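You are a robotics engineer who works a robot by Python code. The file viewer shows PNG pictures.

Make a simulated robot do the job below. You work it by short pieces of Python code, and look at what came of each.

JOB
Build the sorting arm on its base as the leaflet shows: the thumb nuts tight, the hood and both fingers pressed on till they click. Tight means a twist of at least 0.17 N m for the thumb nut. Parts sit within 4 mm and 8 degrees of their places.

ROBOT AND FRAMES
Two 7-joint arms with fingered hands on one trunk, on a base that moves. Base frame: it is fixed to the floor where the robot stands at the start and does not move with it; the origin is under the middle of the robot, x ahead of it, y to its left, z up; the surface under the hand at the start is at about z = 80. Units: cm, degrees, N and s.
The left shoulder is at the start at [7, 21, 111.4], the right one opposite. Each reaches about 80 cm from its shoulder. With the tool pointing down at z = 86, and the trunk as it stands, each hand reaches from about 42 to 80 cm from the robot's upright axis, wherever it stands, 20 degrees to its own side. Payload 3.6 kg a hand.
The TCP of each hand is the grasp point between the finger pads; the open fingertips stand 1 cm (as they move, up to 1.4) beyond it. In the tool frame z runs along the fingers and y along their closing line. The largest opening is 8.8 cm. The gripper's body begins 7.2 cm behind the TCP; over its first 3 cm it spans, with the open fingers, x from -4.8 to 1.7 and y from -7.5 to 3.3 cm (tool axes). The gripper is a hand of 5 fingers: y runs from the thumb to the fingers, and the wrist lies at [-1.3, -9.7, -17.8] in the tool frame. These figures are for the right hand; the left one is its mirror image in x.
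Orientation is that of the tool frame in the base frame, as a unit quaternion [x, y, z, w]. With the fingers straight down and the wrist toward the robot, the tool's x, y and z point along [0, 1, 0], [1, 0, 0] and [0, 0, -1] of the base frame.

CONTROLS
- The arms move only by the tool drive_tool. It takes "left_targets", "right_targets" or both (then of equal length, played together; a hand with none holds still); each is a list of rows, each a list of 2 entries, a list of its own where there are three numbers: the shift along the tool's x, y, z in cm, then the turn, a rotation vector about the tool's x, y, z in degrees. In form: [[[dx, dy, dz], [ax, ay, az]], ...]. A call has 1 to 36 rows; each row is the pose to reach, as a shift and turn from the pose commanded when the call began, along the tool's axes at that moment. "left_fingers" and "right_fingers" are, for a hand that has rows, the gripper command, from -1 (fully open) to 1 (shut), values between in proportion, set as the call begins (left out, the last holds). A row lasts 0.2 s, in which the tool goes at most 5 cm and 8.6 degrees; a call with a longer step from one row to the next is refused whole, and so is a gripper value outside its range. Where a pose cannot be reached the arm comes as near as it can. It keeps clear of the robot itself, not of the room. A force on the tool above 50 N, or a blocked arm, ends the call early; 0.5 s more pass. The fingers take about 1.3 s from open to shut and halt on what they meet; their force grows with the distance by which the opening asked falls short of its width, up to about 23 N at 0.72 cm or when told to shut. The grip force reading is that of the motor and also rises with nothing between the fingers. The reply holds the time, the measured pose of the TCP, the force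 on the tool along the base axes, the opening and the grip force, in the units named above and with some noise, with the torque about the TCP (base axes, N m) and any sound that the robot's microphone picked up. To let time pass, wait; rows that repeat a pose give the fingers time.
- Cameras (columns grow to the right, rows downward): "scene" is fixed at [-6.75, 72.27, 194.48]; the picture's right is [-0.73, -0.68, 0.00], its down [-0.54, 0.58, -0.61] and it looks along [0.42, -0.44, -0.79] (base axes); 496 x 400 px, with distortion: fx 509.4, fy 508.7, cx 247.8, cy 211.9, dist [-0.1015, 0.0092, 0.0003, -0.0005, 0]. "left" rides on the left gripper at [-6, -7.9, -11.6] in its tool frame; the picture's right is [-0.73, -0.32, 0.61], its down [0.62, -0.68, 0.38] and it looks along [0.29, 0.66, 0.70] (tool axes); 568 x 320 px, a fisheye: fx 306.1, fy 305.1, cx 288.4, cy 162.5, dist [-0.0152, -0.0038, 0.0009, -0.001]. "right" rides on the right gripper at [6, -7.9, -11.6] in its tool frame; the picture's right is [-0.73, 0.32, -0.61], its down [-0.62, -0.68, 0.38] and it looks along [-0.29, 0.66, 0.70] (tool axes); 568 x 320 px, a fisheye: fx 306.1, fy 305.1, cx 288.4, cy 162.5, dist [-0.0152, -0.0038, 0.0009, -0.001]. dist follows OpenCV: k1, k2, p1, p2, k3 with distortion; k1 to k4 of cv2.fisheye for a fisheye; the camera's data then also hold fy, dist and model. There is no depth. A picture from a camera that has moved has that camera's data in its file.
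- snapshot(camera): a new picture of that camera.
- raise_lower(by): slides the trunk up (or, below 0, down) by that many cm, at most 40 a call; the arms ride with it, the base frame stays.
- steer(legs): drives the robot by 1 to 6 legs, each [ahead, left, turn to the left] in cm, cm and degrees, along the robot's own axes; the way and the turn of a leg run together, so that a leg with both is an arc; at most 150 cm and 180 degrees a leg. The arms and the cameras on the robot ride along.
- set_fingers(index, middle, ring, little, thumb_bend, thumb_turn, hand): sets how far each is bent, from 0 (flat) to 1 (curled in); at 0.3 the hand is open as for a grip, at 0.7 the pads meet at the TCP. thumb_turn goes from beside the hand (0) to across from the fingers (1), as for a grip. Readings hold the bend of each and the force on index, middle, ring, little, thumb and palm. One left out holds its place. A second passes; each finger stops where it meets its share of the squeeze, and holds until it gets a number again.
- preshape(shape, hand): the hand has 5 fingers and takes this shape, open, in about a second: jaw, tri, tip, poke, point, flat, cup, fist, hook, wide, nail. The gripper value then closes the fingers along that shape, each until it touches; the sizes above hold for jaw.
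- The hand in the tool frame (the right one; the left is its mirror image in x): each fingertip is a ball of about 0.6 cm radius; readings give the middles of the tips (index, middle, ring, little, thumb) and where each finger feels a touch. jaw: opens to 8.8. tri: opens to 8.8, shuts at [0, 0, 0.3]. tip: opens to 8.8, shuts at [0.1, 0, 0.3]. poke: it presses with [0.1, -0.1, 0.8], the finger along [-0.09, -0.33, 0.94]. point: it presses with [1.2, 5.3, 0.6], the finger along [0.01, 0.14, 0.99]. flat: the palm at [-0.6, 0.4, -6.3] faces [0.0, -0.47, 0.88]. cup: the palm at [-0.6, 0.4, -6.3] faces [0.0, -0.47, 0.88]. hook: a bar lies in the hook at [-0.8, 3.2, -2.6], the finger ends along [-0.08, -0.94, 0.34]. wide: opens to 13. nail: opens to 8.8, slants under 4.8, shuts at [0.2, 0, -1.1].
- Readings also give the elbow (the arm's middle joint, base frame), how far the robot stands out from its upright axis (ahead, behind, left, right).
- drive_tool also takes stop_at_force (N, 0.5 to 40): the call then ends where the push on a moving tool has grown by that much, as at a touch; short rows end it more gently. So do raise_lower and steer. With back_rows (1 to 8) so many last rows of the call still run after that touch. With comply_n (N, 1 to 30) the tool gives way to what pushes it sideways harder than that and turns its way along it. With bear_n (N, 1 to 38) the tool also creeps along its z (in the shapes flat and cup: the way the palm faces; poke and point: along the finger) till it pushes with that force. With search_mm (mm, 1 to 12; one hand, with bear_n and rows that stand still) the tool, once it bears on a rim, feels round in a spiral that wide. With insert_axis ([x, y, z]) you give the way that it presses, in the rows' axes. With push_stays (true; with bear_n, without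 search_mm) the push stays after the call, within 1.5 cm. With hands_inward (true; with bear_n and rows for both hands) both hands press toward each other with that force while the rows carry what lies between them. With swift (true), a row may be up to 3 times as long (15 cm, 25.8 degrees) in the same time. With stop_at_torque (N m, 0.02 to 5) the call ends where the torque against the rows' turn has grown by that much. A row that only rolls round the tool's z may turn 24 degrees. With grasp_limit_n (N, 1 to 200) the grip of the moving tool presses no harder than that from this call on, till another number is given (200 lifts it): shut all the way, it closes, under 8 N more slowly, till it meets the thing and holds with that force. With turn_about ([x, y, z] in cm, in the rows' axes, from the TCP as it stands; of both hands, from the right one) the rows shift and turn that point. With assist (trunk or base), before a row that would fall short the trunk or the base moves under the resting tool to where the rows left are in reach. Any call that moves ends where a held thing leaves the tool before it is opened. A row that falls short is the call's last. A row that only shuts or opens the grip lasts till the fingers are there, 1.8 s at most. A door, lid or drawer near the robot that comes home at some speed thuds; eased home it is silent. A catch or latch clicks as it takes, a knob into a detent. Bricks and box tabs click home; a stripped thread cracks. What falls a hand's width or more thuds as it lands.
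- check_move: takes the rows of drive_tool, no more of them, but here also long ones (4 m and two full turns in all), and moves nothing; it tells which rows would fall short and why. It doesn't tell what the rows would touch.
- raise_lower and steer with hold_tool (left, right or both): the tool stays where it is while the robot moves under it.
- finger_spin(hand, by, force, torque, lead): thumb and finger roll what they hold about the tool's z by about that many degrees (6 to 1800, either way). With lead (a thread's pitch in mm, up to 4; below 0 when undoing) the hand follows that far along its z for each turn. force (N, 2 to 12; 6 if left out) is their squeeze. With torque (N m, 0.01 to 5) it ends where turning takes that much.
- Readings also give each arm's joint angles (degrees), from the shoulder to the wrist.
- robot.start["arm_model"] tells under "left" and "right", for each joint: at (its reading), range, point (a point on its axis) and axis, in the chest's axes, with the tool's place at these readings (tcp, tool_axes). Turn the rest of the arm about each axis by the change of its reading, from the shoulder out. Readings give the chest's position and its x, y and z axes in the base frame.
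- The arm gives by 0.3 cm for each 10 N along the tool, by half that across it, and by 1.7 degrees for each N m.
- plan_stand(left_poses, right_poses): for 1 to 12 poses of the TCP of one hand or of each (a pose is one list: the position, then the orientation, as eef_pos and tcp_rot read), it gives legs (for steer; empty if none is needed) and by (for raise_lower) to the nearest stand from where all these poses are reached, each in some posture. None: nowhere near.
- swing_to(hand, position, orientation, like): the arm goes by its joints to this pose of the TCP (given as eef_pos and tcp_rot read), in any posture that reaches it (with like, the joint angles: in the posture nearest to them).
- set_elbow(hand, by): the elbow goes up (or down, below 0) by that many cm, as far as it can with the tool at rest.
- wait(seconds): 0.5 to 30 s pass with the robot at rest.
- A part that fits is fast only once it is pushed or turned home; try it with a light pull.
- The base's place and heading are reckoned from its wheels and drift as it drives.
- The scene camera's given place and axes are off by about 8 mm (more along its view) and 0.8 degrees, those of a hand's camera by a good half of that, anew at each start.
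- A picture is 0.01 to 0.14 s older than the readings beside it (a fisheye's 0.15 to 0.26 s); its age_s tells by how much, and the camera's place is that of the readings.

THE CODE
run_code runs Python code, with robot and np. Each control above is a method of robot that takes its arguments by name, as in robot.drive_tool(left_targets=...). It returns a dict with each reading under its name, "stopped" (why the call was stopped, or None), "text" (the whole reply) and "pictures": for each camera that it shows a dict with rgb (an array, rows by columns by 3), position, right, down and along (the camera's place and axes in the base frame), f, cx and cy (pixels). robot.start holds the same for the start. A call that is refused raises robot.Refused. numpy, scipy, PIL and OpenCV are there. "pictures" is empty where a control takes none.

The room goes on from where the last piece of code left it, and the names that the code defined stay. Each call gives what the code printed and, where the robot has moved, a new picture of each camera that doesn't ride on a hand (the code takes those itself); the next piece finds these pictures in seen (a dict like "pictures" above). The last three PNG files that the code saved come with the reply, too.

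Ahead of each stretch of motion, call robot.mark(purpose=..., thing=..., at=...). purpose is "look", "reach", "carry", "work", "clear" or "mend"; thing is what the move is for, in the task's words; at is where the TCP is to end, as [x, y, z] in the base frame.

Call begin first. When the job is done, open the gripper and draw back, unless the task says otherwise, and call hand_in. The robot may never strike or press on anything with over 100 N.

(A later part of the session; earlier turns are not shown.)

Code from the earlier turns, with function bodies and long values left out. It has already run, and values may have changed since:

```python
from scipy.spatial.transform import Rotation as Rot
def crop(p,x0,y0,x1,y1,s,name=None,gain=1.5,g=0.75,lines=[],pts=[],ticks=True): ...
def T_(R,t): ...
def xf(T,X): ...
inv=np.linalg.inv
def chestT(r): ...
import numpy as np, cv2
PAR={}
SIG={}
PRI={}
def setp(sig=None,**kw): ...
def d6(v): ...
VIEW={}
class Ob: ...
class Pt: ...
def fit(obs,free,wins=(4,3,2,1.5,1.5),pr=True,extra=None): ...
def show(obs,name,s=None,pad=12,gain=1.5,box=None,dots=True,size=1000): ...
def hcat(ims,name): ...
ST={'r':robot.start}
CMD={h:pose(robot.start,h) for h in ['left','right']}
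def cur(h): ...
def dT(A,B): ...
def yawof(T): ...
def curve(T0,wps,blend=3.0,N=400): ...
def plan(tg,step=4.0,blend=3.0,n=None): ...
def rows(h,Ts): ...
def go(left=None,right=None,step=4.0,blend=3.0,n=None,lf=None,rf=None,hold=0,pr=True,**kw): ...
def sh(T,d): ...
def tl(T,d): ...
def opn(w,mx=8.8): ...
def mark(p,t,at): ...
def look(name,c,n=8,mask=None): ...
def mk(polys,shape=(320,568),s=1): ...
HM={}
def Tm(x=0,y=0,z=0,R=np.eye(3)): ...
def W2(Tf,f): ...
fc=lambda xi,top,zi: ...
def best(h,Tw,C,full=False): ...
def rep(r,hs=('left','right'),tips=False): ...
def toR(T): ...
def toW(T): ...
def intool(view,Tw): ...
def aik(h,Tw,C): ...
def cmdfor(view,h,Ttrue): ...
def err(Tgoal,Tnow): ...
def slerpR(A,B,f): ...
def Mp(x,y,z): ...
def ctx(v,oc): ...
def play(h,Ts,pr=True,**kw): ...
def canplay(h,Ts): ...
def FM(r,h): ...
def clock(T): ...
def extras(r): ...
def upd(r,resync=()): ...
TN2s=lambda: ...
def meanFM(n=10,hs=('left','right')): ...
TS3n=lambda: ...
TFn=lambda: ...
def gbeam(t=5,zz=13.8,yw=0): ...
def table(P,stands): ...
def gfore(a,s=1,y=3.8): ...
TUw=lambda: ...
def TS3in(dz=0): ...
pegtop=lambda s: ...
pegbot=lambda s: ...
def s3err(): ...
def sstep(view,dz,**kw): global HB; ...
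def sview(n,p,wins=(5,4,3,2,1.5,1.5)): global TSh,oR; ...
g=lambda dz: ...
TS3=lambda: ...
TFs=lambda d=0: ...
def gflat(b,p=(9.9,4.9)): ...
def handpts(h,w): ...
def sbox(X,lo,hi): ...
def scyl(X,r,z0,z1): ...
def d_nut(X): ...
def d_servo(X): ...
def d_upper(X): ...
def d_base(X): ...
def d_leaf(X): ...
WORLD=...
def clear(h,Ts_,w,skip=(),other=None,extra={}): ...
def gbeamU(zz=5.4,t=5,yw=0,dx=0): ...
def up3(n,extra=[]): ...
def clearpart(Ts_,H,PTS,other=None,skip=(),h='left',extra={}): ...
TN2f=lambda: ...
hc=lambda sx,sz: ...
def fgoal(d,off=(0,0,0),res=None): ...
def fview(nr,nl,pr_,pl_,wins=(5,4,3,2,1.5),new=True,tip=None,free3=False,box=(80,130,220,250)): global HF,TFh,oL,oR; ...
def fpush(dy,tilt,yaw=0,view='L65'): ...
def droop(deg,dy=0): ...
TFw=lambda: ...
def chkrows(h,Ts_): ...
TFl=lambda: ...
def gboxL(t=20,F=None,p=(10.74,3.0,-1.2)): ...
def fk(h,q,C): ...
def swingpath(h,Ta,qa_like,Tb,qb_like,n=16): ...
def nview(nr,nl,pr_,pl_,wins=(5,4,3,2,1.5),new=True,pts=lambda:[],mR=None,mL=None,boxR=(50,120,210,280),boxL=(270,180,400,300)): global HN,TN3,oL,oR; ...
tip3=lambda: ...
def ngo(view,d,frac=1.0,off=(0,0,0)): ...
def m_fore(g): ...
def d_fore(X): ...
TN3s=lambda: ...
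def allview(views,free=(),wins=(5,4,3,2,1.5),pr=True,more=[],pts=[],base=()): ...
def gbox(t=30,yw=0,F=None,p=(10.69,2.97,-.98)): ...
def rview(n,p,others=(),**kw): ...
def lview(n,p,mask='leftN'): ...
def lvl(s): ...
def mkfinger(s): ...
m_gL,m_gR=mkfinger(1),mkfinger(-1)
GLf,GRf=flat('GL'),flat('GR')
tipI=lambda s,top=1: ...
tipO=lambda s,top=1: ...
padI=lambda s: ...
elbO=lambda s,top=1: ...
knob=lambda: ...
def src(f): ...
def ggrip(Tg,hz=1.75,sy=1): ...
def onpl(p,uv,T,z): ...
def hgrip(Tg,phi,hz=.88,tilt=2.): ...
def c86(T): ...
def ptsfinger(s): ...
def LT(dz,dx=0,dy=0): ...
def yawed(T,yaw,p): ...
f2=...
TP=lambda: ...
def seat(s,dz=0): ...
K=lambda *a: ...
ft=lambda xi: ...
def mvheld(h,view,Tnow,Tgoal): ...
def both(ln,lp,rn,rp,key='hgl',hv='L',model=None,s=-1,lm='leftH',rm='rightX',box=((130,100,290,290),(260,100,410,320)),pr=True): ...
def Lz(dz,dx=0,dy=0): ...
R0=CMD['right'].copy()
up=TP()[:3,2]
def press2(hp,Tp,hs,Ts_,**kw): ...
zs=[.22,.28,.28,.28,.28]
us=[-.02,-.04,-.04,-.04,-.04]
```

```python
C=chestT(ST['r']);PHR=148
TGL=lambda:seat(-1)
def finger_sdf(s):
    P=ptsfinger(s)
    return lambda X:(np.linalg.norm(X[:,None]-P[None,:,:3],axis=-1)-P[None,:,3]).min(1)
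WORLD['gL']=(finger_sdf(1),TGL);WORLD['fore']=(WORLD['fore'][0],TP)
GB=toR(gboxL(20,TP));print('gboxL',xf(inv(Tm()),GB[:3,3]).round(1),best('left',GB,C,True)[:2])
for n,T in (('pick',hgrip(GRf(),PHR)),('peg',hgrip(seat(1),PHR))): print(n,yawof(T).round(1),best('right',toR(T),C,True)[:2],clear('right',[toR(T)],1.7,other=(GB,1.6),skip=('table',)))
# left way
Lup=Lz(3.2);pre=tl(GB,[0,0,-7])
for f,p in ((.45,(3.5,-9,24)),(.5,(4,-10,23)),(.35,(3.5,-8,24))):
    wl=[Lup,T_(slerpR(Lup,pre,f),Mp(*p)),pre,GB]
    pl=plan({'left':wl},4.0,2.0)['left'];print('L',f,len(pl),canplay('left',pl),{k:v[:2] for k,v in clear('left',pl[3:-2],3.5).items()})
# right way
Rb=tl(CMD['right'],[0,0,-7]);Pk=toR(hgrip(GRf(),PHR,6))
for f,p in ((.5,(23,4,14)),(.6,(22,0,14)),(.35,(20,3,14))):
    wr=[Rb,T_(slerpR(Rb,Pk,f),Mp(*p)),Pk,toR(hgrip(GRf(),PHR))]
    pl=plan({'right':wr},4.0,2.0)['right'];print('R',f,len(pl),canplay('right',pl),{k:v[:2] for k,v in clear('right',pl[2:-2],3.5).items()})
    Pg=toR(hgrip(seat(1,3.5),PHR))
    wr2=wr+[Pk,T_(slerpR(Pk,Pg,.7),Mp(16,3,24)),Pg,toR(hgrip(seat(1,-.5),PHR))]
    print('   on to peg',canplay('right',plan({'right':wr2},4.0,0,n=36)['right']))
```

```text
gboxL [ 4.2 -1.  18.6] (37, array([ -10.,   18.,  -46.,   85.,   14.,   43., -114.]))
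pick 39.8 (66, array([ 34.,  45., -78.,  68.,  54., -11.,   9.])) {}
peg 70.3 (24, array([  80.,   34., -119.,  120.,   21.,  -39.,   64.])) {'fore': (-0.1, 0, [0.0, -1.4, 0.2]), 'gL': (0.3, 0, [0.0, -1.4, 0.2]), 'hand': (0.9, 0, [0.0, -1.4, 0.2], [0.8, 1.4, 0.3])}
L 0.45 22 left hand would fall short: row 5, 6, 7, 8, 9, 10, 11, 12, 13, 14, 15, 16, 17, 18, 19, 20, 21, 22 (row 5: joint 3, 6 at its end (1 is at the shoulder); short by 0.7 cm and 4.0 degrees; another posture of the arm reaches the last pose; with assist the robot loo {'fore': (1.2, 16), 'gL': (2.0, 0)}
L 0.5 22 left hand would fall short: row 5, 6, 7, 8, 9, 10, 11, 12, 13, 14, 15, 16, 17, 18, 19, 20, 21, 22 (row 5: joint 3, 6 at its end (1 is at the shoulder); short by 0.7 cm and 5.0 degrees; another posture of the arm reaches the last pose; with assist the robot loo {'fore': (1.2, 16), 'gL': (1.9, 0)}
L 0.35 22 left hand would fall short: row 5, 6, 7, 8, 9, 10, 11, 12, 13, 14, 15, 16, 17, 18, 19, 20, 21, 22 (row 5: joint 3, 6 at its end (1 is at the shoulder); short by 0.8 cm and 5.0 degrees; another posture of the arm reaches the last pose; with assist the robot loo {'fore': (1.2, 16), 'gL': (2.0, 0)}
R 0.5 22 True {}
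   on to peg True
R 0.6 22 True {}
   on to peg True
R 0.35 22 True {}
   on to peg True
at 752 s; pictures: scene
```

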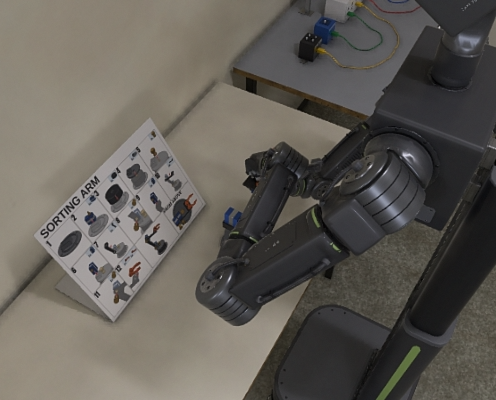

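```python
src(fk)
q0=np.array(ST['r']['left_joint angles'])
def sols(h,T,q0,n=4,mn=15):
    s=aik(h,T,C)
    if s is None: return []
    Q,mg,E=s;i=np.where(mg>mn)[0];d=np.abs(Q[i]-q0).max(1)+.3*np.abs(Q[i]-q0).sum(1);j=i[np.argsort(d)[:n]];return [(Q[k].round(),round(mg[k])) for k in j]
for t in (0,10,20,30):
    print(t,sols('left',tl(toR(gboxL(t,TP)),[0,0,-6]),q0,1),sols('left',toR(gboxL(t,TP)),q0,1))
```

```text
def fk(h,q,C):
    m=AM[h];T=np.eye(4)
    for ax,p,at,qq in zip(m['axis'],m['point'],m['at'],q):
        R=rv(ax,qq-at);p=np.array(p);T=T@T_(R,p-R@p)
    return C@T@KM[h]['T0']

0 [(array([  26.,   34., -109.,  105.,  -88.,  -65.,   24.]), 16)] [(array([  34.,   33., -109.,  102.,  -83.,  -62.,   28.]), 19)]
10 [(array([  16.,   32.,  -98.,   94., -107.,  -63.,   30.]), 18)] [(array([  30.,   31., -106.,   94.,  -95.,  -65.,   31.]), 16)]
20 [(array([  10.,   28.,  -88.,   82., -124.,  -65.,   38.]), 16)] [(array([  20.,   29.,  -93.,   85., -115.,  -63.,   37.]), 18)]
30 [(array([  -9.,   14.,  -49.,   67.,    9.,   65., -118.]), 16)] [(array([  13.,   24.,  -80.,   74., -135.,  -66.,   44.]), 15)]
at 752 s; pictures: none, as the robot has not moved
```

```python
WORLD['fore0']=WORLD['fore']
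print(PAR['fh'],PAR['fm'])
S=lambda w:handpts('left',w)
def barclear(T,w):
    X=xf(inv(TP())@toW(T),S(w)[:,:3]);R,t,a,b0,b1=PAR['fh'];x0,x1,D,z0,z1=PAR['fp']
    def bx(lo,hi): return np.linalg.norm(np.maximum(0,np.maximum(np.array(lo)-X,X-np.array(hi))),axis=1)
    d1=np.min([bx([x1*f-.6,0,-(b0+(b1-b0)*f)],[min(x1,x1*f+.6),t,z1]) for f in np.linspace(.1,.96,12)],0)-S(w)[:,3]
    d2=bx([x0,0,z0],[x1,D,z1])-S(w)[:,3]
    return round(d1.min(),2),S(w)[d1.argmin(),:3].round(1).tolist(),round(d2.min(),2)
for t in (10,15,20,25):
    for w in (2.2,3.6):
        print(t,w,[barclear(tl(toR(gboxL(t,TP,(10.7,3.05,-1.25))),[0,0,-b]),w)[::2] for b in (0,1,2,3)])
Lup=Lz(3.2)
qa=sols('left',Lup,q0,1,mn=5)[0][0];print(qa)
for t in (15,20):
  GB=toR(gboxL(t,TP,(10.7,3.05,-1.25)));pre=tl(GB,[0,0,-6])
  for qb in [sols('left',pre,q0,1,mn=m)[0][0] for m in (10,16)]:
    Ts_=[fk('left',qa+(qb-qa)*f,C) for f in np.linspace(0,1,11)]
    print(t,qb,[xf(inv(Tm()),T[:3,3]).round(0).tolist() for T in Ts_[::2]])
    wl=[Lup]+Ts_[1:-1]+[pre,GB]
    pl=plan({'left':wl},4.0,1.0)['left'];c=canplay('left',pl);print(len(pl),c if c is True else c[27:200],{k:v[:2] for k,v in clear('left',pl[3:-2],3.5).items()})
```

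```text
[1.49 0.6  0.59 1.06 0.2 ] [10.68  1.07  3.07  0.59  2.14]
10 2.2 [(np.float64(0.08), np.float64(0.2)), (np.float64(-0.07), np.float64(0.37)), (np.float64(-0.03), np.float64(0.54)), (np.float64(0.13), np.float64(0.72))]
10 3.6 [(np.float64(0.07), np.float64(0.24)), (np.float64(0.22), np.float64(0.41)), (np.float64(0.11), np.float64(0.57)), (np.float64(0.18), np.float64(0.74))]
15 2.2 [(np.float64(0.28), np.float64(0.21)), (np.float64(0.1), np.float64(0.47)), (np.float64(0.21), np.float64(0.73)), (np.float64(0.4), np.float64(0.99))]
15 3.6 [(np.float64(0.28), np.float64(0.25)), (np.float64(0.45), np.float64(0.5)), (np.float64(0.25), np.float64(0.75)), (np.float64(0.43), np.float64(1.01))]
20 2.2 [(np.float64(0.37), np.float64(0.23)), (np.float64(0.28), np.float64(0.57)), (np.float64(0.38), np.float64(0.91)), (np.float64(0.67), np.float64(1.25))]
20 3.6 [(np.float64(0.49), np.float64(0.27)), (np.float64(0.53), np.float64(0.6)), (np.float64(0.41), np.float64(0.94)), (np.float64(0.7), np.float64(1.27))]
25 2.2 [(np.float64(0.49), np.float64(0.25)), (np.float64(0.47), np.float64(0.68)), (np.float64(0.56), np.float64(1.1)), (np.float64(0.93), np.float64(1.52))]
25 3.6 [(np.float64(0.7), np.float64(0.3)), (np.float64(0.63), np.float64(0.7)), (np.float64(0.59), np.float64(1.12)), (np.float64(0.96), np.float64(1.54))]
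[ 46.  34. -83. 131.  16. -76.  53.]
15 [  20.   29. -104.   88. -107.  -70.   31.] [[5.0, -3.0, 25.0], [3.0, 2.0, 21.0], [0.0, 5.0, 19.0], [-0.0, 4.0, 18.0], [1.0, 1.0, 17.0], [4.0, -7.0, 17.0]]
21 True {'upper': (1.5, 7), 'servo3': (2.0, 7), 'fore': (-1.7, 7), 'nut3': (2.3, 8), 'gL': (-1.2, 8), 'fore0': (-1.7, 7)}
15 [  12.   30.  -93.   88. -116.  -64.   34.] [[5.0, -3.0, 25.0], [3.0, 3.0, 21.0], [0.0, 6.0, 20.0], [-0.0, 5.0, 19.0], [1.0, 1.0, 18.0], [4.0, -7.0, 17.0]]
21 True {'upper': (1.4, 7), 'servo3': (1.8, 7), 'fore': (-1.7, 8), 'nut3': (2.0, 8), 'gL': (-1.1, 9), 'fore0': (-1.7, 8)}
20 [  13.   27.  -94.   81. -120.  -68.   36.] [[5.0, -3.0, 25.0], [3.0, 4.0, 21.0], [-0.0, 7.0, 19.0], [-1.0, 6.0, 18.0], [1.0, 2.0, 18.0], [4.0, -7.0, 16.0]]
22 True {'nut2': (2.9, 10), 'upper': (1.1, 8), 'servo3': (1.6, 8), 'fore': (-2.4, 9), 'nut3': (2.0, 8), 'gL': (-1.2, 9), 'fore0': (-2.4, 9)}
20 [   6.   27.  -83.   81. -129.  -63.   40.] [[5.0, -3.0, 25.0], [3.0, 4.0, 22.0], [-0.0, 8.0, 20.0], [-1.0, 7.0, 20.0], [0.0, 2.0, 19.0], [4.0, -7.0, 16.0]]
23 True {'nut2': (2.2, 11), 'upper': (0.9, 10), 'servo3': (1.4, 10), 'fore': (-1.9, 8), 'nut3': (1.7, 10), 'gL': (-1.2, 11), 'fore0': (-1.9, 8)}
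at 752 s; pictures: scene
```

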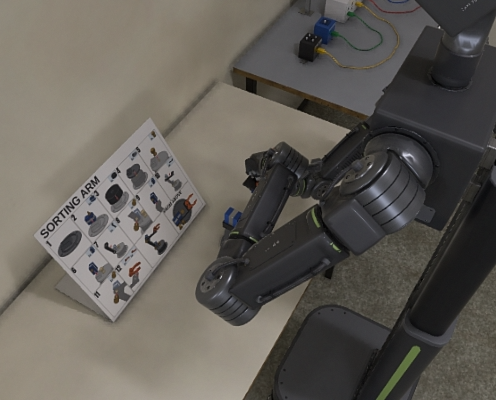

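```python
WORLD.pop('fore0')
tS=20;pS=(10.7,3.05,-1.25)
GB=toR(gboxL(tS,TP,pS));pre=tl(GB,[0,0,-6]);qb=np.array([10,28,-88,82,-124,-65,38.])
Rs=[fk('left',qa+(qb-qa)*f,C) for f in np.linspace(0,1,11)]
res=[]
for nm,Pp in {'a':[(1,(4,-6.5,25)),(3,(3,-8,21)),(6,(2.5,-7.5,17.5))],'b':[(1,(4,-7,24.5)),(2,(3.5,-9,20)),(5,(2.5,-8.5,16.5))],'c':[(2,(4,-5,25)),(4,(2.5,-7,22)),(7,(2.5,-7.5,18))],'d':[(0,(4.5,-7.5,24.5)),(1,(3.5,-10,19)),(4,(3,-9.5,15.5)),(7,(3,-8,15.5))]}.items():
    wl=[Lup]+[T_(Rs[i][:3,:3],Mp(*p)) for i,p in Pp]+[T_(Rs[8][:3,:3],Mp(3.2,-7.3,16.5)),pre,GB]
    pl=plan({'left':wl},4.0,1.5)['left'];c=canplay('left',pl);res.append(wl)
    print(nm,len(pl),c if c is True else c[27:200],{k:v[:2] for k,v in clear('left',pl[3:-4],3.5).items()})
```

```text
a 22  row 4, 5, 6, 7, 8, 9, 10, 11, 12, 13, 14, 15, 16, 17, 18, 19, 20, 21, 22 (row 4: joint 3, 6 at its end (1 is at the shoulder); short by 1.1 cm and 6.0 degrees; another post {'fore': (1.6, 5), 'gL': (2.2, 4)}
b 22  row 4, 5, 6, 7, 8, 9, 10, 11, 12, 13, 14, 15, 16, 17, 18, 19, 20, 21, 22 (row 4: joint 3, 6 at its end (1 is at the shoulder); short by 2.7 cm and 7.0 degrees; another post {'fore': (2.4, 0), 'gL': (2.3, 0)}
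c 22  row 4, 5, 6, 7, 8, 9, 10, 11, 12, 13, 14, 15, 16, 17, 18, 19, 20, 21, 22 (row 4: joint 3, 6 at its end (1 is at the shoulder); short by 0.3 cm and 2.0 degrees; another post {'fore': (1.6, 6), 'gL': (1.8, 4)}
d 24  row 4, 5, 6, 7, 8, 9, 10, 11, 12, 13, 14, 15, 16, 17, 18, 19, 20, 21, 22, 23, 24 (row 4: joint 3, 6 at its end (1 is at the shoulder); short by 0.8 cm and 2.0 degrees; anot {'fore': (2.5, 0), 'gL': (2.7, 0)}
at 752 s; pictures: scene
```

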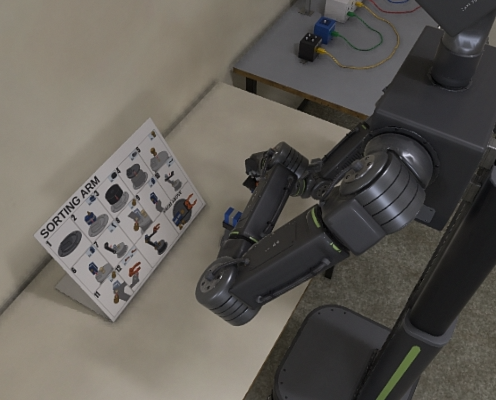

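```python
import time
def bm(h,T,qprev):
    s=aik(h,T,C)
    if s is None: return -50,qprev
    Q,mg,E=s;d=np.abs(Q-qprev).max(1);sc=np.minimum(mg,20)-np.maximum(0,d-22)*1.0-.02*d;i=sc.argmax();return min(mg[i],20)-max(0,d[i]-22),Q[i]
Sx=handpts('left',3.2)[::2];OB=[k for k in WORLD if k not in('table','leaf','base')];OT={k:inv(WORLD[k][1]()) for k in OB}
def clr(T): X=xf(toW(T),Sx[:,:3]);return min((WORLD[k][0](xf(OT[k],X))-Sx[:,3]).min() for k in OB)
base=[(.3,(3.5,-7,24)),(.65,(3,-9,19))]
def build(x):
    W=[]
    for j,(f,p) in enumerate(base):
        v=x[6*j:6*j+6];W.append(T_(Tm()[:3,:3]@Rot.from_rotvec(np.radians(v[3:]*6)).as_matrix()@Tm()[:3,:3].T@slerpR(Lup,pre,f),Mp(*(np.array(p)+v[:3]))))
    return [Lup]+W+[pre]
def score(x,pr=False):
    W=build(x);f,L=curve(W[0],W[1:],1.5,N=120);q=q0.copy();ms=[];cs=[]
    for u in np.linspace(0,1,17):
        T=f(u);m,q=bm('left',T,q);ms.append(m);cs.append(clr(T))
        if pr: print(xf(inv(Tm()),T[:3,3]).round(1),q.round(),round(m),round(cs[-1],1))
    return min(min(ms[1:]),10)+.1*np.mean(ms)-6*max(0,2.3-min(cs[1:]))-.12*L
rng=np.random.default_rng(0);t0=time.time();mu=np.zeros(12);sg=np.ones(12)*3;bx=(-1e9,None)
while time.time()-t0<70:
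    X=mu+sg*rng.standard_normal((30,12));sc=np.array([score(x) for x in X]);i=np.argsort(-sc)[:7]
    if sc[i[0]]>bx[0]: bx=(sc[i[0]],X[i[0]])
    mu=X[i].mean(0);sg=.7*sg+.3*X[i].std(0)+.02
print(bx[0],sg.round(1));score(bx[1],True)
wl=build(bx[1])+[GB];pl=plan({'left':wl},4.0,1.5)['left'];print(len(pl),canplay('left',pl))
```

```text
2.850250802090585 [0.8 0.4 0.4 0.4 0.3 0.3 1.  0.6 0.7 0.5 0.4 0.4]
[ 5.1 -2.6 24.7] [ 57.  34. -94. 131.  17. -73.  62.] 8 2.0
[ 8.  -2.9 24.8] [  75.   25. -114.  130.   12.  -69.   78.] 12 2.4
[11.  -3.1 24.9] [  92.   10. -130.  128.    7.  -67.   98.] 14 2.3
[13.9 -3.4 25.1] [  92.    4. -132.  125.    3.  -68.   98.] 13 2.7
[16.8 -3.6 25.2] [  78.    9. -121.  122.   -3.  -68.   78.] 13 4.5
[17.7 -4.1 24.2] [  59.   15. -110.  120.  -13.  -66.   55.] 15 4.7
[15.1 -5.1 21.1] [  44.   21. -104.  119.  -28.  -62.   43.] 19 2.3
[12.5 -6.  18.1] [  35.   25. -104.  115.  -43.  -59.   42.] 20 3.3
[ 9.8 -7.  15. ] [  31.   28. -107.  110.  -58.  -58.   46.] 20 4.1
[ 7.2 -8.  11.9] [  27.   30. -109.  102.  -73.  -59.   52.] 20 6.3
[ 6.1 -8.1 11.5] [  19.   30. -103.   98.  -84.  -57.   51.] 20 6.3
[ 5.8 -7.8 12.3] [  17.   30. -100.   95.  -91.  -58.   48.] 20 6.2
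[ 5.4 -7.5 13.1] [ 14.  30. -97.  93. -98. -59.  45.] 20 5.7
[ 5.1 -7.3 13.8] [  12.   29.  -94.   90. -105.  -60.   43.] 20 5.0
[ 4.7 -7.  14.6] [   7.   29.  -87.   87. -116.  -59.   43.] 20 4.3
[ 4.4 -6.7 15.4] [   6.   28.  -84.   84. -123.  -60.   42.] 20 3.7
[ 4.  -6.5 16.1] [   2.   27.  -77.   81. -134.  -60.   43.] 20 3.1
23 True
at 752 s; pictures: scene
```

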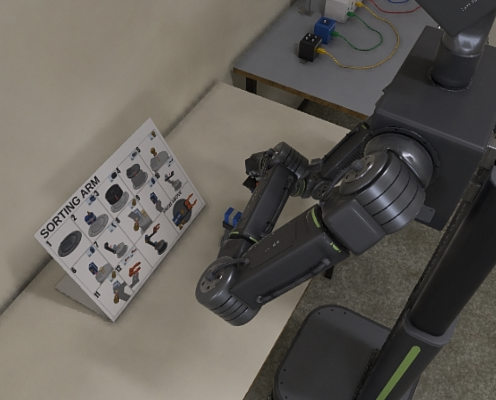

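```python
XW=bx[1].copy()
mark('clear','left finger',Lup)
zs=[.12,.05,.05,.05,.05,.4,1.2,2.2,3.0,3.3,3.3];us=[0]*len(zs)
r=press2('left',[Lz(z) for z in zs],'right',[sh(R0,up*u) for u in us],left_fingers=opn(2.8),grasp_limit_n=14)
print(r['left_fingertips'])
both('L98','L93','R114','R113',lm='leftG')
hcat([crop(VIEW['R114'],160,130,290,290,6,gain=1.3),crop(VIEW['L98'],260,130,430,320,5,gain=1.5)],'a.png')
```

```text
left pos [ 43.41  10.95 105.12] z [ 0.09  0.03 -1.  ] yaw -26.7 F [-0.1, -0.1, 0.3] M [-0.01, 0.02, -0.01] w 2.86 gf 0.1 q [39, 33, -76, 132, 15, -79, 47] dcmd [ 0.07  0.1  -0.17  0.09 -0.03  0.06]
right pos [45.2  11.62 98.88] z [-0.19  0.9   0.39] yaw 11.6 F [-0.5, 0.6, -0.5] M [-0.05, -0.03, -0.02] w 0.61 gf 14.0 q [17, 28, -78, 71, 40, 58, 95] dcmd [-0.01 -0.   -0.14 -0.15  0.31 -0.36]
  touch [[0.79, 0.56, 0.44], [-0.69, 0.55, 0.36], None, None, [0.08, -0.65, 0.34]] [8.6, 6.3, 0.0, 0.0, 13.9, 0.0]
F left (array([ 0.1, -0.1,  0.3]), array([-0.02, -0.01, -0.01])) right (array([-0.7, -0.3, -0.5]), array([ 0.02, -0.06, -0.02]))
[[-0.71, 1.98, 0.3], [0.75, 2.07, 0.26], [2.11, -0.6, -4.69], [3.02, -0.71, -5.15], [0.04, -2.11, 0.18]]
at 755 s; pictures: scene, a.png
```

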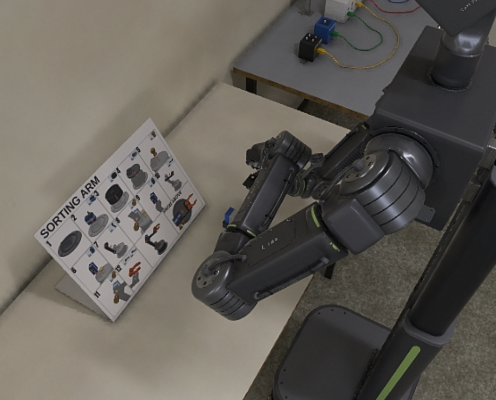

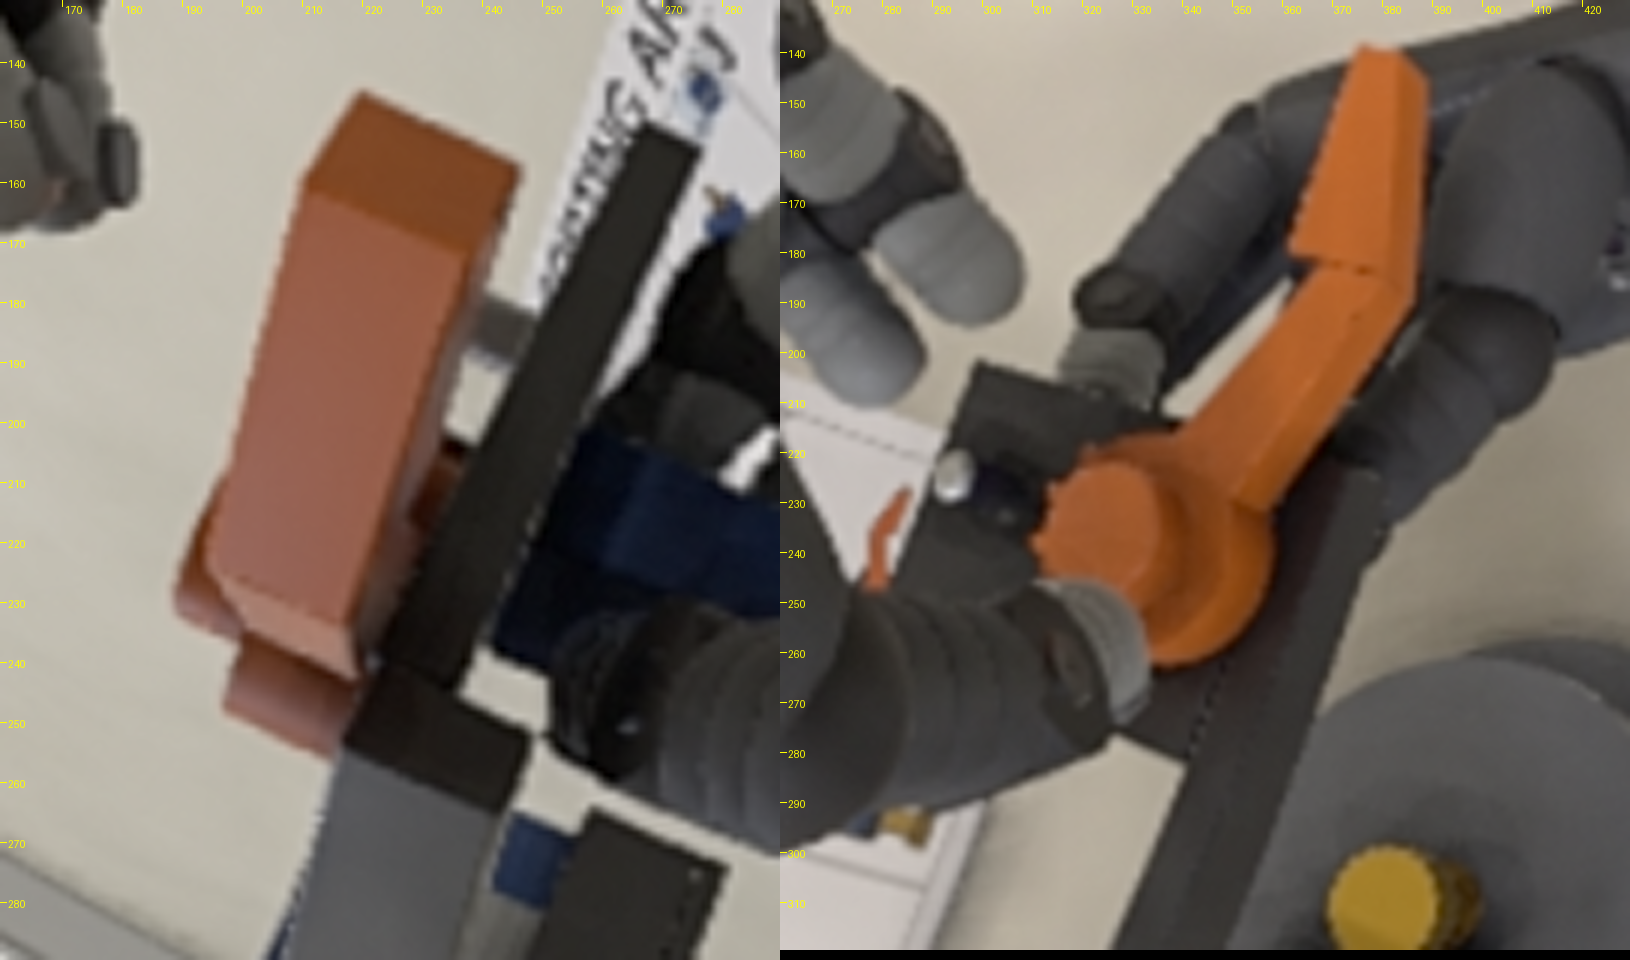

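```python
setp([.05,.05,.1,2,2,4],gLs=np.zeros(6));TGL=lambda:seat(-1)@d6(PAR['gLs']);WORLD['gL']=(finger_sdf(1),TGL)
setp([.1,.1,.1,1.5,1.5,1.5],plat=PAR['plat']);SIG['v_R114']=np.array([.1,.1,.1,.15,.15,.15])
pR=[Pt('R114',W2(TGL,tipI(1)),(220,144.6)),Pt('R114',W2(TGL,tipO(1)),(210,159.5)),Pt('R114',W2(TGL,tipI(1,0)),(246.6,157.2)),Pt('R114',W2(TGL,tipO(1,0)),(237,172)),
    Pt('R114',W2(TP,fc(1,1,1)),(266.8,150)),Pt('R114',W2(TP,fc(1,1,0)),(276.8,154.5)),Pt('R114',W2(TP,fc(1,0,1)),(216.5,254))]
pL=[Pt('L98',W2(TP,ft(0)),(340.8,282.5)),Pt('L98',W2(TP,pegtop(1)),(294.5,224.5)),Pt('L98',W2(TP,fc(1,1,1)),(298.8,201.3)),Pt('L98',W2(TGL,tipI(1)),(375.5,138.5)),Pt('L98',W2(TGL,padI(1)),(361,180))]
fr=['v_L98','v_R114','gLs','plat'];fit(pR+pL,fr,wins=(3,))
oo=[Ob('R114',m_gL,TGL),Ob('R114',m_fore,TP,occ=[(m_gL,TGL)]),Ob('L98',m_gL,TGL),Ob('L98',m_fore,TP,occ=[(m_gL,TGL)])]
fit(oo+pR+pL+ctx('L98',[(m_fore,TP),(m_gL,TGL)]),fr,wins=(3,2,1.5,1.2))
print('platform vs nominal',err(Tm(-6.12,-2.8,20.1),TP()),PAR['v_L98'],PAR['v_R114'])
hcat([show(oo[:2],None,box=(160,130,290,290),s=5),show(oo[2:],None,box=(260,130,430,320),s=5)],'a.png')
```

```text
R114:2/0.29 R114:2/0.28 R114:2/0.26 R114:2/0.32 R114:2/0.10 R114:2/0.13 R114:2/0.04 L98:2/0.27 L98:2/0.66 L98:2/0.41 L98:2/0.26 L98:2/0.23
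  gLs [ 0.03  0.02  0.02 -1.84 -0.83 -1.23] +- [0.03 0.04 0.08 0.86 0.91 0.58]
  plat [ 0.05 -0.19  0.03  0.36 -1.55 -0.22] +- [0.07 0.07 0.07 0.27 0.87 0.4 ]
R114:76/0.25 R114:133/0.56 L98:77/0.32 L98:29/0.23 R114:2/0.33 R114:2/0.29 R114:2/0.23 R114:2/0.44 R114:2/0.10 R114:2/0.11 R114:2/0.08 L98:2/0.29 L98:2/0.82 L98:2/0.37 L98:2/0.23 L98:2/0.21 L98:16/0.21 L98:19/0.71 L98:4/0.35 L98:40/0.13 L98:0/0.00
  gLs [-0.01  0.01  0.08 -1.35 -0.74 -1.27] +- [0.02 0.01 0.01 0.42 0.16 0.17]
  plat [ 0.06 -0.18  0.09  0.4  -1.08  0.11] +- [0.04 0.05 0.06 0.2  0.18 0.16]
platform vs nominal [-0.15 -0.53 -0.22  3.39  1.15 -1.24] [ 0.15  0.32  0.05  0.24  0.19 -0.14] [-0.33  0.06  0.32 -0.18 -0.18  0.07]
at 755 s; pictures: a.png
```

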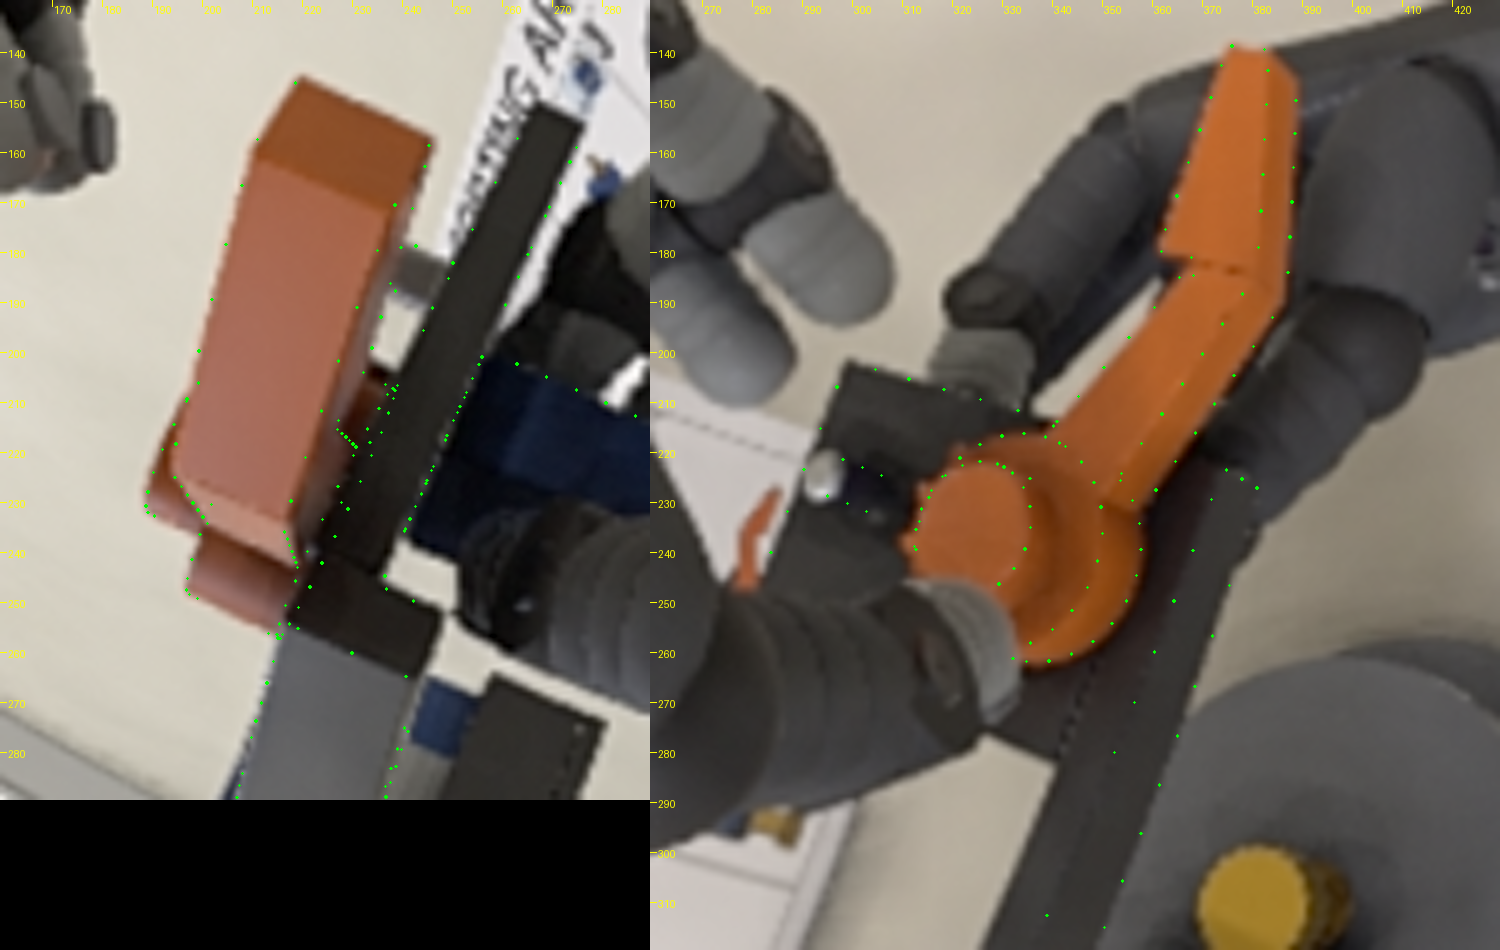

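```python
R0=CMD['right'].copy()
Rb=tl(R0,[0,0,-7]);Pk=toR(hgrip(GRf(),PHR,5.5))
wr=[Rb,T_(slerpR(Rb,Pk,.5),Mp(23,4,13)),Pk]
pl=[R0]*4+[tl(R0,[0,0,-.5]),tl(R0,[0,0,-1.8])]
CMD['right']=pl[-1];p2=plan({'right':wr},4.0,2.0)['right'];CMD['right']=R0
pl=pl+p2[1:]+[Pk]
st=[np.r_[np.linalg.norm(dT(a,b)[:3]),np.linalg.norm(dT(a,b)[3:])] for a,b in zip(pl[:-1],pl[1:])];print(np.max(st,0),len(pl))
c=canplay('right',pl);print(c,clear('right',pl[6:],2.4,other=(cur('left'),2.8)))
if c is True and np.max(st,0)[1]<8.5:
    mark('reach','right finger',hgrip(GRf(),PHR))
    r=play('right',pl,right_fingers=opn(2.3));rep(r,['left'])
    lview('L99','L98','leftG');look('R115','right',mask=HM['rightO'])
    hcat([f2('L99')],'a.png');f2('R115').save('b.png')
```

```text
[4.51 6.76] 26
True {}
right pos [ 61.52 -12.21  85.55] z [ 0.03  0.03 -1.  ] yaw 39.4 F [-0.3, -0.7, 0.4] M [-0.03, -0.02, -0.01] w 2.23 gf 0.0 q [57, 51, -111, 80, -2, -10, 84] dcmd [ 0.   -0.1   0.19 -0.53  0.38  0.46]
left pos [ 43.45  10.85 105.15] z [ 0.09  0.03 -1.  ] yaw -26.5 F [0.5, 0.1, 0.9] M [0.0, -0.01, 0.02] w 2.86 gf 0.0 q [39, 33, -76, 132, 15, -79, 47] dcmd [-0.    0.18 -0.2   0.13  0.14 -0.19]
at 761 s; pictures: scene, a.png, b.png
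```

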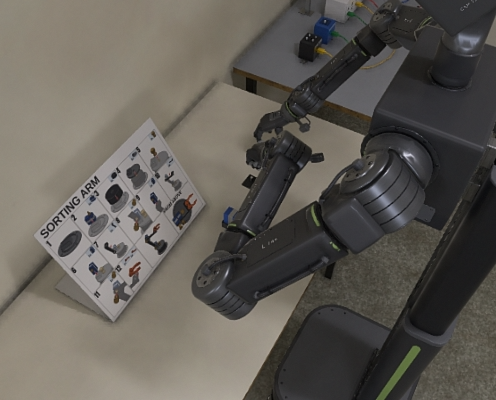

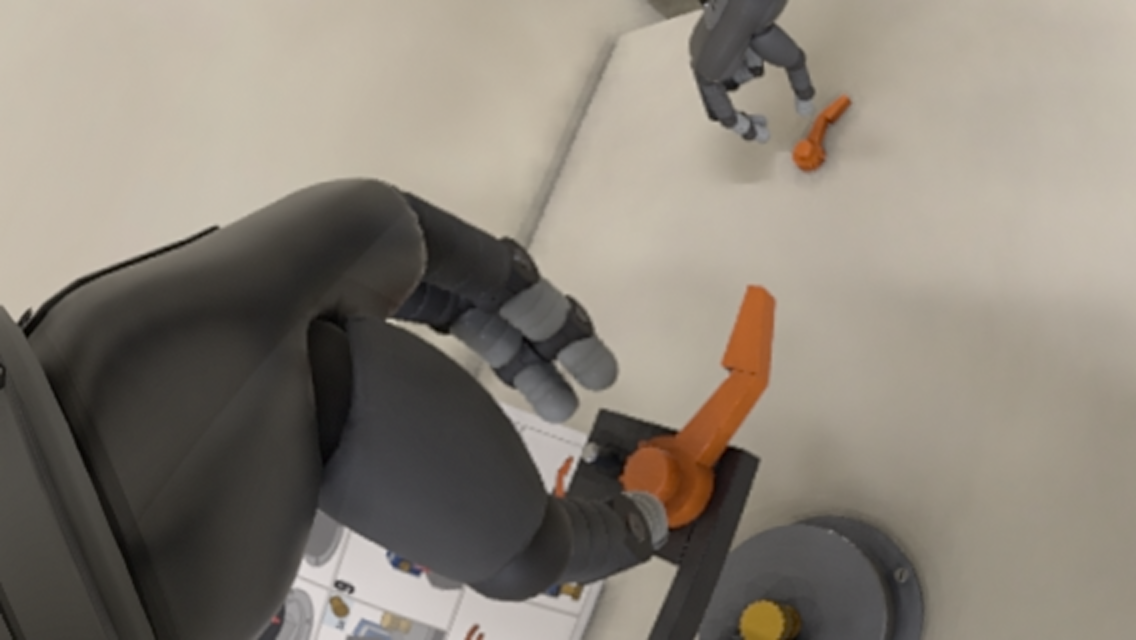

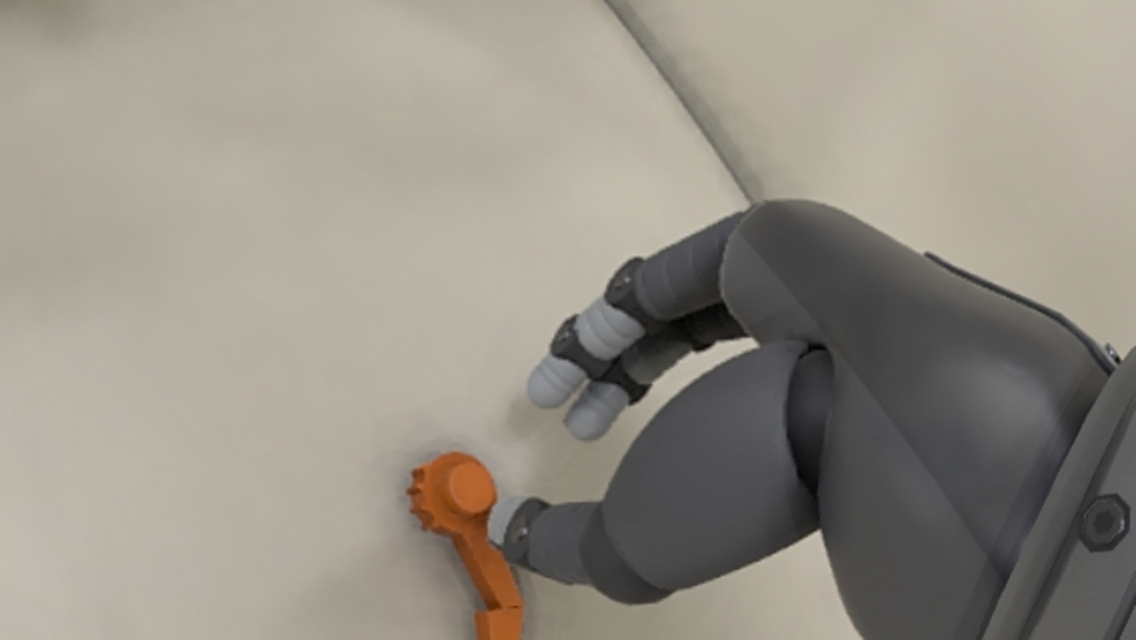

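```python
PAR['v_R115']=np.zeros(6);PRI['v_R115']=np.zeros(6);SIG['v_R115']=np.array([.15,.15,.15,.25,.25,.25])
VIEW['R115']['mask']=HM['rightO']|mk([[(484,520),(495,498),(545,495),(610,500),(610,600),(540,580),(495,550)],[(525,375),(560,340),(640,390),(600,442),(565,435),(530,408)]],s=2)
setp([.6,.6,5],GR=PAR['GR'])
pts=[Pt('R115',W2(GRf,knob),(235,244.3)),Pt('R115',W2(GRf,padI(-1)),(237.5,307))]
fit(pts,['GR'],wins=(3,))
setp([.1,.1,.1,1.5,1.5,1.5],plat=PAR['plat']);setp([.02,.02,.02,.4,.4,.4],gLs=PAR['gLs'])
o1=Ob('R115',m_gR,GRf);o2=Ob('L99',m_gR,GRf);fit([o1],['GR','v_R115'],wins=(4,3,2,1.5))
print(intool('R115',GRf()).round(2))
oo=[Ob('L99',m_gL,TGL),Ob('L99',m_fore,TP,occ=[(m_gL,TGL)])]
pL=[Pt('L99',W2(TP,ft(0)),(339.5,284),1),Pt('L99',W2(TP,pegtop(1)),(295.3,226.2),1),Pt('L99',W2(TP,fc(1,1,1)),(300.5,204.5),1),Pt('L99',W2(TGL,tipI(1)),(376,142.5),1)]
fit(pL,['plat'],wins=(3,),pr=False)
fit(oo+ctx('L99',[(m_fore,TP),(m_gL,TGL)]),['v_L99','plat','gLs'],wins=(3,2,1.5,1.2))
print('platform vs nominal',err(Tm(-6.12,-2.8,20.1),TP()),PAR['v_L99'])
hcat([show([o1],None,box=(190,215,290,320),s=7),show(oo,None,box=(260,130,430,320),s=4),show([o2],None,pad=8,size=400)],'a.png')
```

```text
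R115:2/0.08 R115:2/0.08
  GR [  61.81  -12.37 -113.86] +- [0.03 0.02 0.73]
R115:65/0.27
  GR [  61.85  -12.32 -114.62] +- [0.17 0.16 0.64]
[[-0.44 -0.9   0.01  0.02]
 [-0.9   0.44  0.04 -0.2 ]
 [-0.04  0.01 -1.    5.24]
 [ 0.    0.    0.    1.  ]]
L99:70/0.37 L99:32/0.24 L99:18/0.31 L99:20/0.42 L99:3/0.68 L99:40/0.24 L99:0/0.00
  plat [ 0.05 -0.04  0.09 -0.75 -0.25 -0.16] +- [0.05 0.06 0.08 0.58 0.68 0.43]
  gLs [-0.02  0.01  0.07 -1.32 -0.69 -1.18] +- [0.02 0.02 0.02 0.39 0.37 0.34]
platform vs nominal [-0.18 -0.36  0.02  2.24  2.   -1.47] [ 0.07  0.23 -0.07  0.46  0.05 -0.16]
at 761 s; pictures: a.png
```

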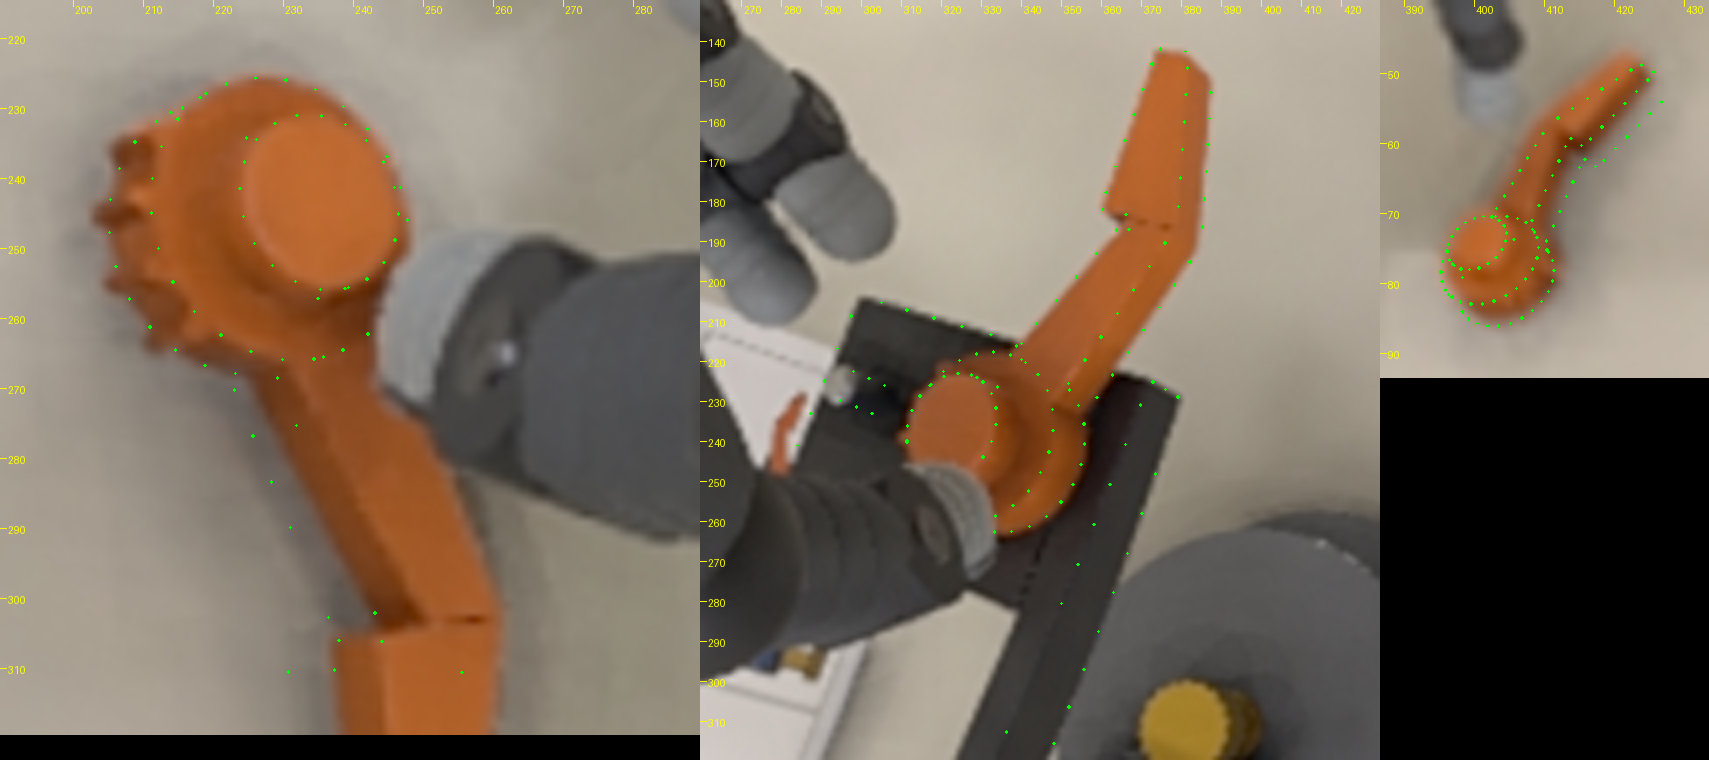

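```python
setp([.6,.6,5],GR=[61.86,-12.38,-108.2]);PAR['v_R115']=np.zeros(6)
pts=[Pt('R115',W2(GRf,knob),(235,244)),Pt('R115',W2(GRf,padI(-1)),(244.3,304.7)),Pt('R115',W2(GRf,elbO(-1)),(261,302))]
fit(pts,['GR'],wins=(3,))
o1=Ob('R115',m_gR,GRf);fit([o1]+pts,['GR','v_R115'],wins=(2.5,2,1.5))
print(intool('R115',GRf()).round(2))
hcat([show([o1],None,box=(190,215,290,320),s=7),show([o2],None,pad=8,size=400)],'a.png')
# left way to the box from the present pose, played together with the right's descent
GB=toR(gboxL(tS,TP,pS));pre=tl(GB,[0,0,-6]);Lup=CMD['left']
wl=build(XW)[1:]
pl=plan({'left':wl},4.0,1.5)['left'];print(len(pl),canplay('left',pl),canplay('left',plan({'left':wl+[GB]},4.0,1.5)['left']))
print(clear('left',pl,3.4,other=(cur('right'),3.6)))
print([round(clr(T),1) for T in pl])
```

```text
R115:2/0.40 R115:2/0.36 R115:2/0.80
  GR [  61.82  -12.31 -107.03] +- [0.03 0.02 0.6 ]
R115:68/0.23 R115:2/0.42 R115:2/0.57 R115:2/0.69
  GR [  61.92  -12.33 -107.83] +- [0.16 0.16 0.43]
[[-0.54 -0.84  0.01 -0.01]
 [-0.84  0.54  0.04 -0.16]
 [-0.04  0.02 -1.    5.35]
 [ 0.    0.    0.    1.  ]]
21 True True
{'fore': (2.4, 0, [-0.0, -2.3, 0.2]), 'gL': (2.1, 2, [-0.0, -2.3, 0.2])}
[np.float64(2.1), np.float64(2.5), np.float64(2.4), np.float64(2.5), np.float64(3.4), np.float64(5.2), np.float64(4.3), np.float64(2.3), np.float64(3.1), np.float64(3.6), np.float64(4.9), np.float64(6.7), np.float64(6.3), np.float64(6.2), np.float64(5.7), np.float64(5.1), np.float64(4.5), np.float64(3.9), np.float64(3.4), np.float64(3.0), np.float64(2.9)]
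at 761 s; pictures: scene, a.png
```

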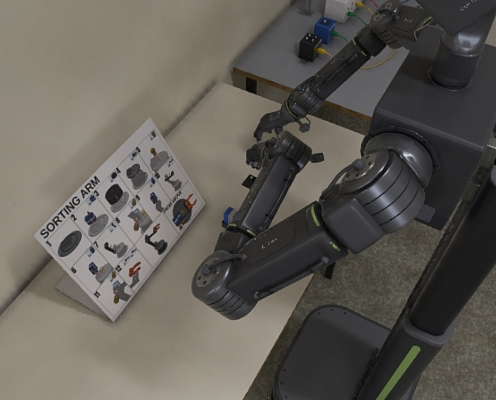

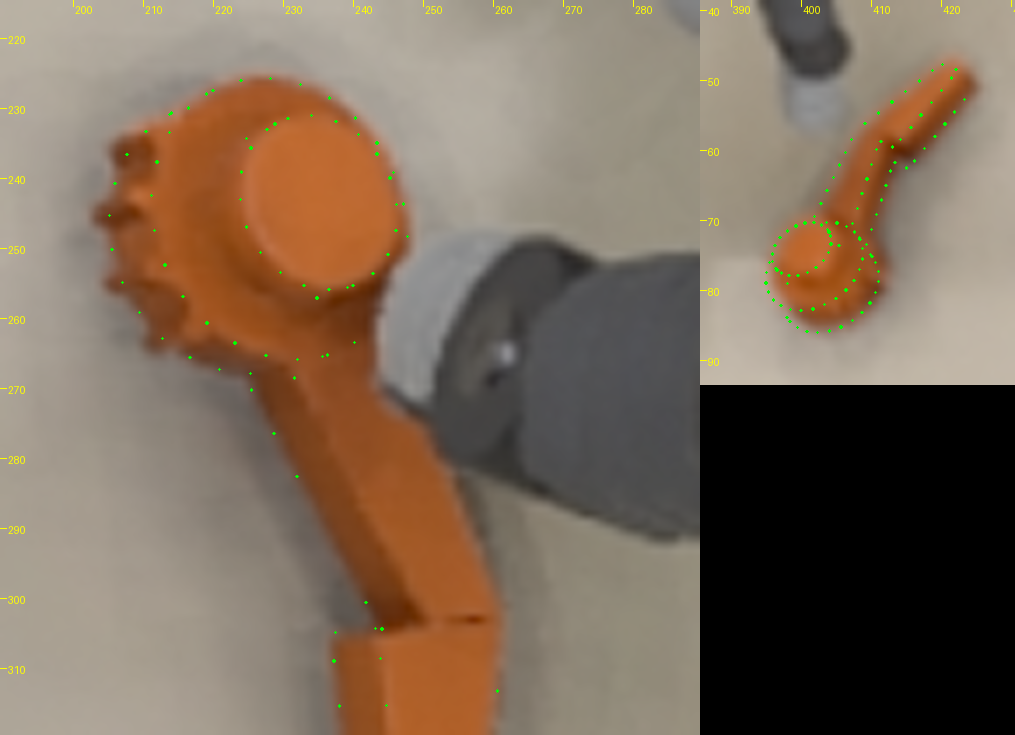

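```python
Tr=cmdfor('R115','right',hgrip(GRf(),PHR,1.9))
pl=plan({'left':wl,'right':[Tr]},4.0,1.5)
t=robot.check_move(left_targets=rows('left',pl['left']),right_targets=rows('right',pl['right']))['text'].split('\n')[0];print(t)
if 'every row is in reach' in t:
    mark('reach','right finger',hgrip(GRf(),PHR))
    r=go(left=wl,right=[Tr],step=4.0,blend=1.5,hold=1,lf=opn(3.6),rf=opn(3.6))
    print(r['right_fingertips'])
    lview('L100','L99','leftO');look('R116','right',mask=HM['rightO']);PAR['v_R116']=PAR['v_R115'].copy();PRI['v_R116']=PAR['v_R115'].copy();SIG['v_R116']=np.array([.15,.15,.15,.25,.25,.25])
    f2('L100').save('a.png');f2('R116').save('b.png')
```

```text
every row is in reach
left pos [39.43 11.18 96.71] z [0.91 0.18 0.37] yaw -77.9 F [0.7, 0.2, -1.0] M [0.02, 0.0, 0.02] w 3.55 gf 0.1 q [17, 28, -99, 84, -114, -69, 34] dcmd [ 0.18  0.01  0.11  0.02 -0.28  0.12]
right pos [ 61.51 -12.1   82.16] z [ 0.03  0.02 -1.  ] yaw 40.3 F [0.5, 0.0, -0.4] M [0.01, -0.02, -0.02] w 3.3 gf 0.1 q [50, 47, -106, 71, -5, -6, 84] dcmd [ 0.09 -0.08  0.13 -0.44  0.24  0.39]
[[0.79, 2.43, 0.27], [-0.84, 2.36, 0.26], [-2.14, -0.59, -4.7], [-2.96, -0.76, -5.2], [-0.04, -2.38, 0.31]]
at 767 s; pictures: scene, a.png, b.png
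```

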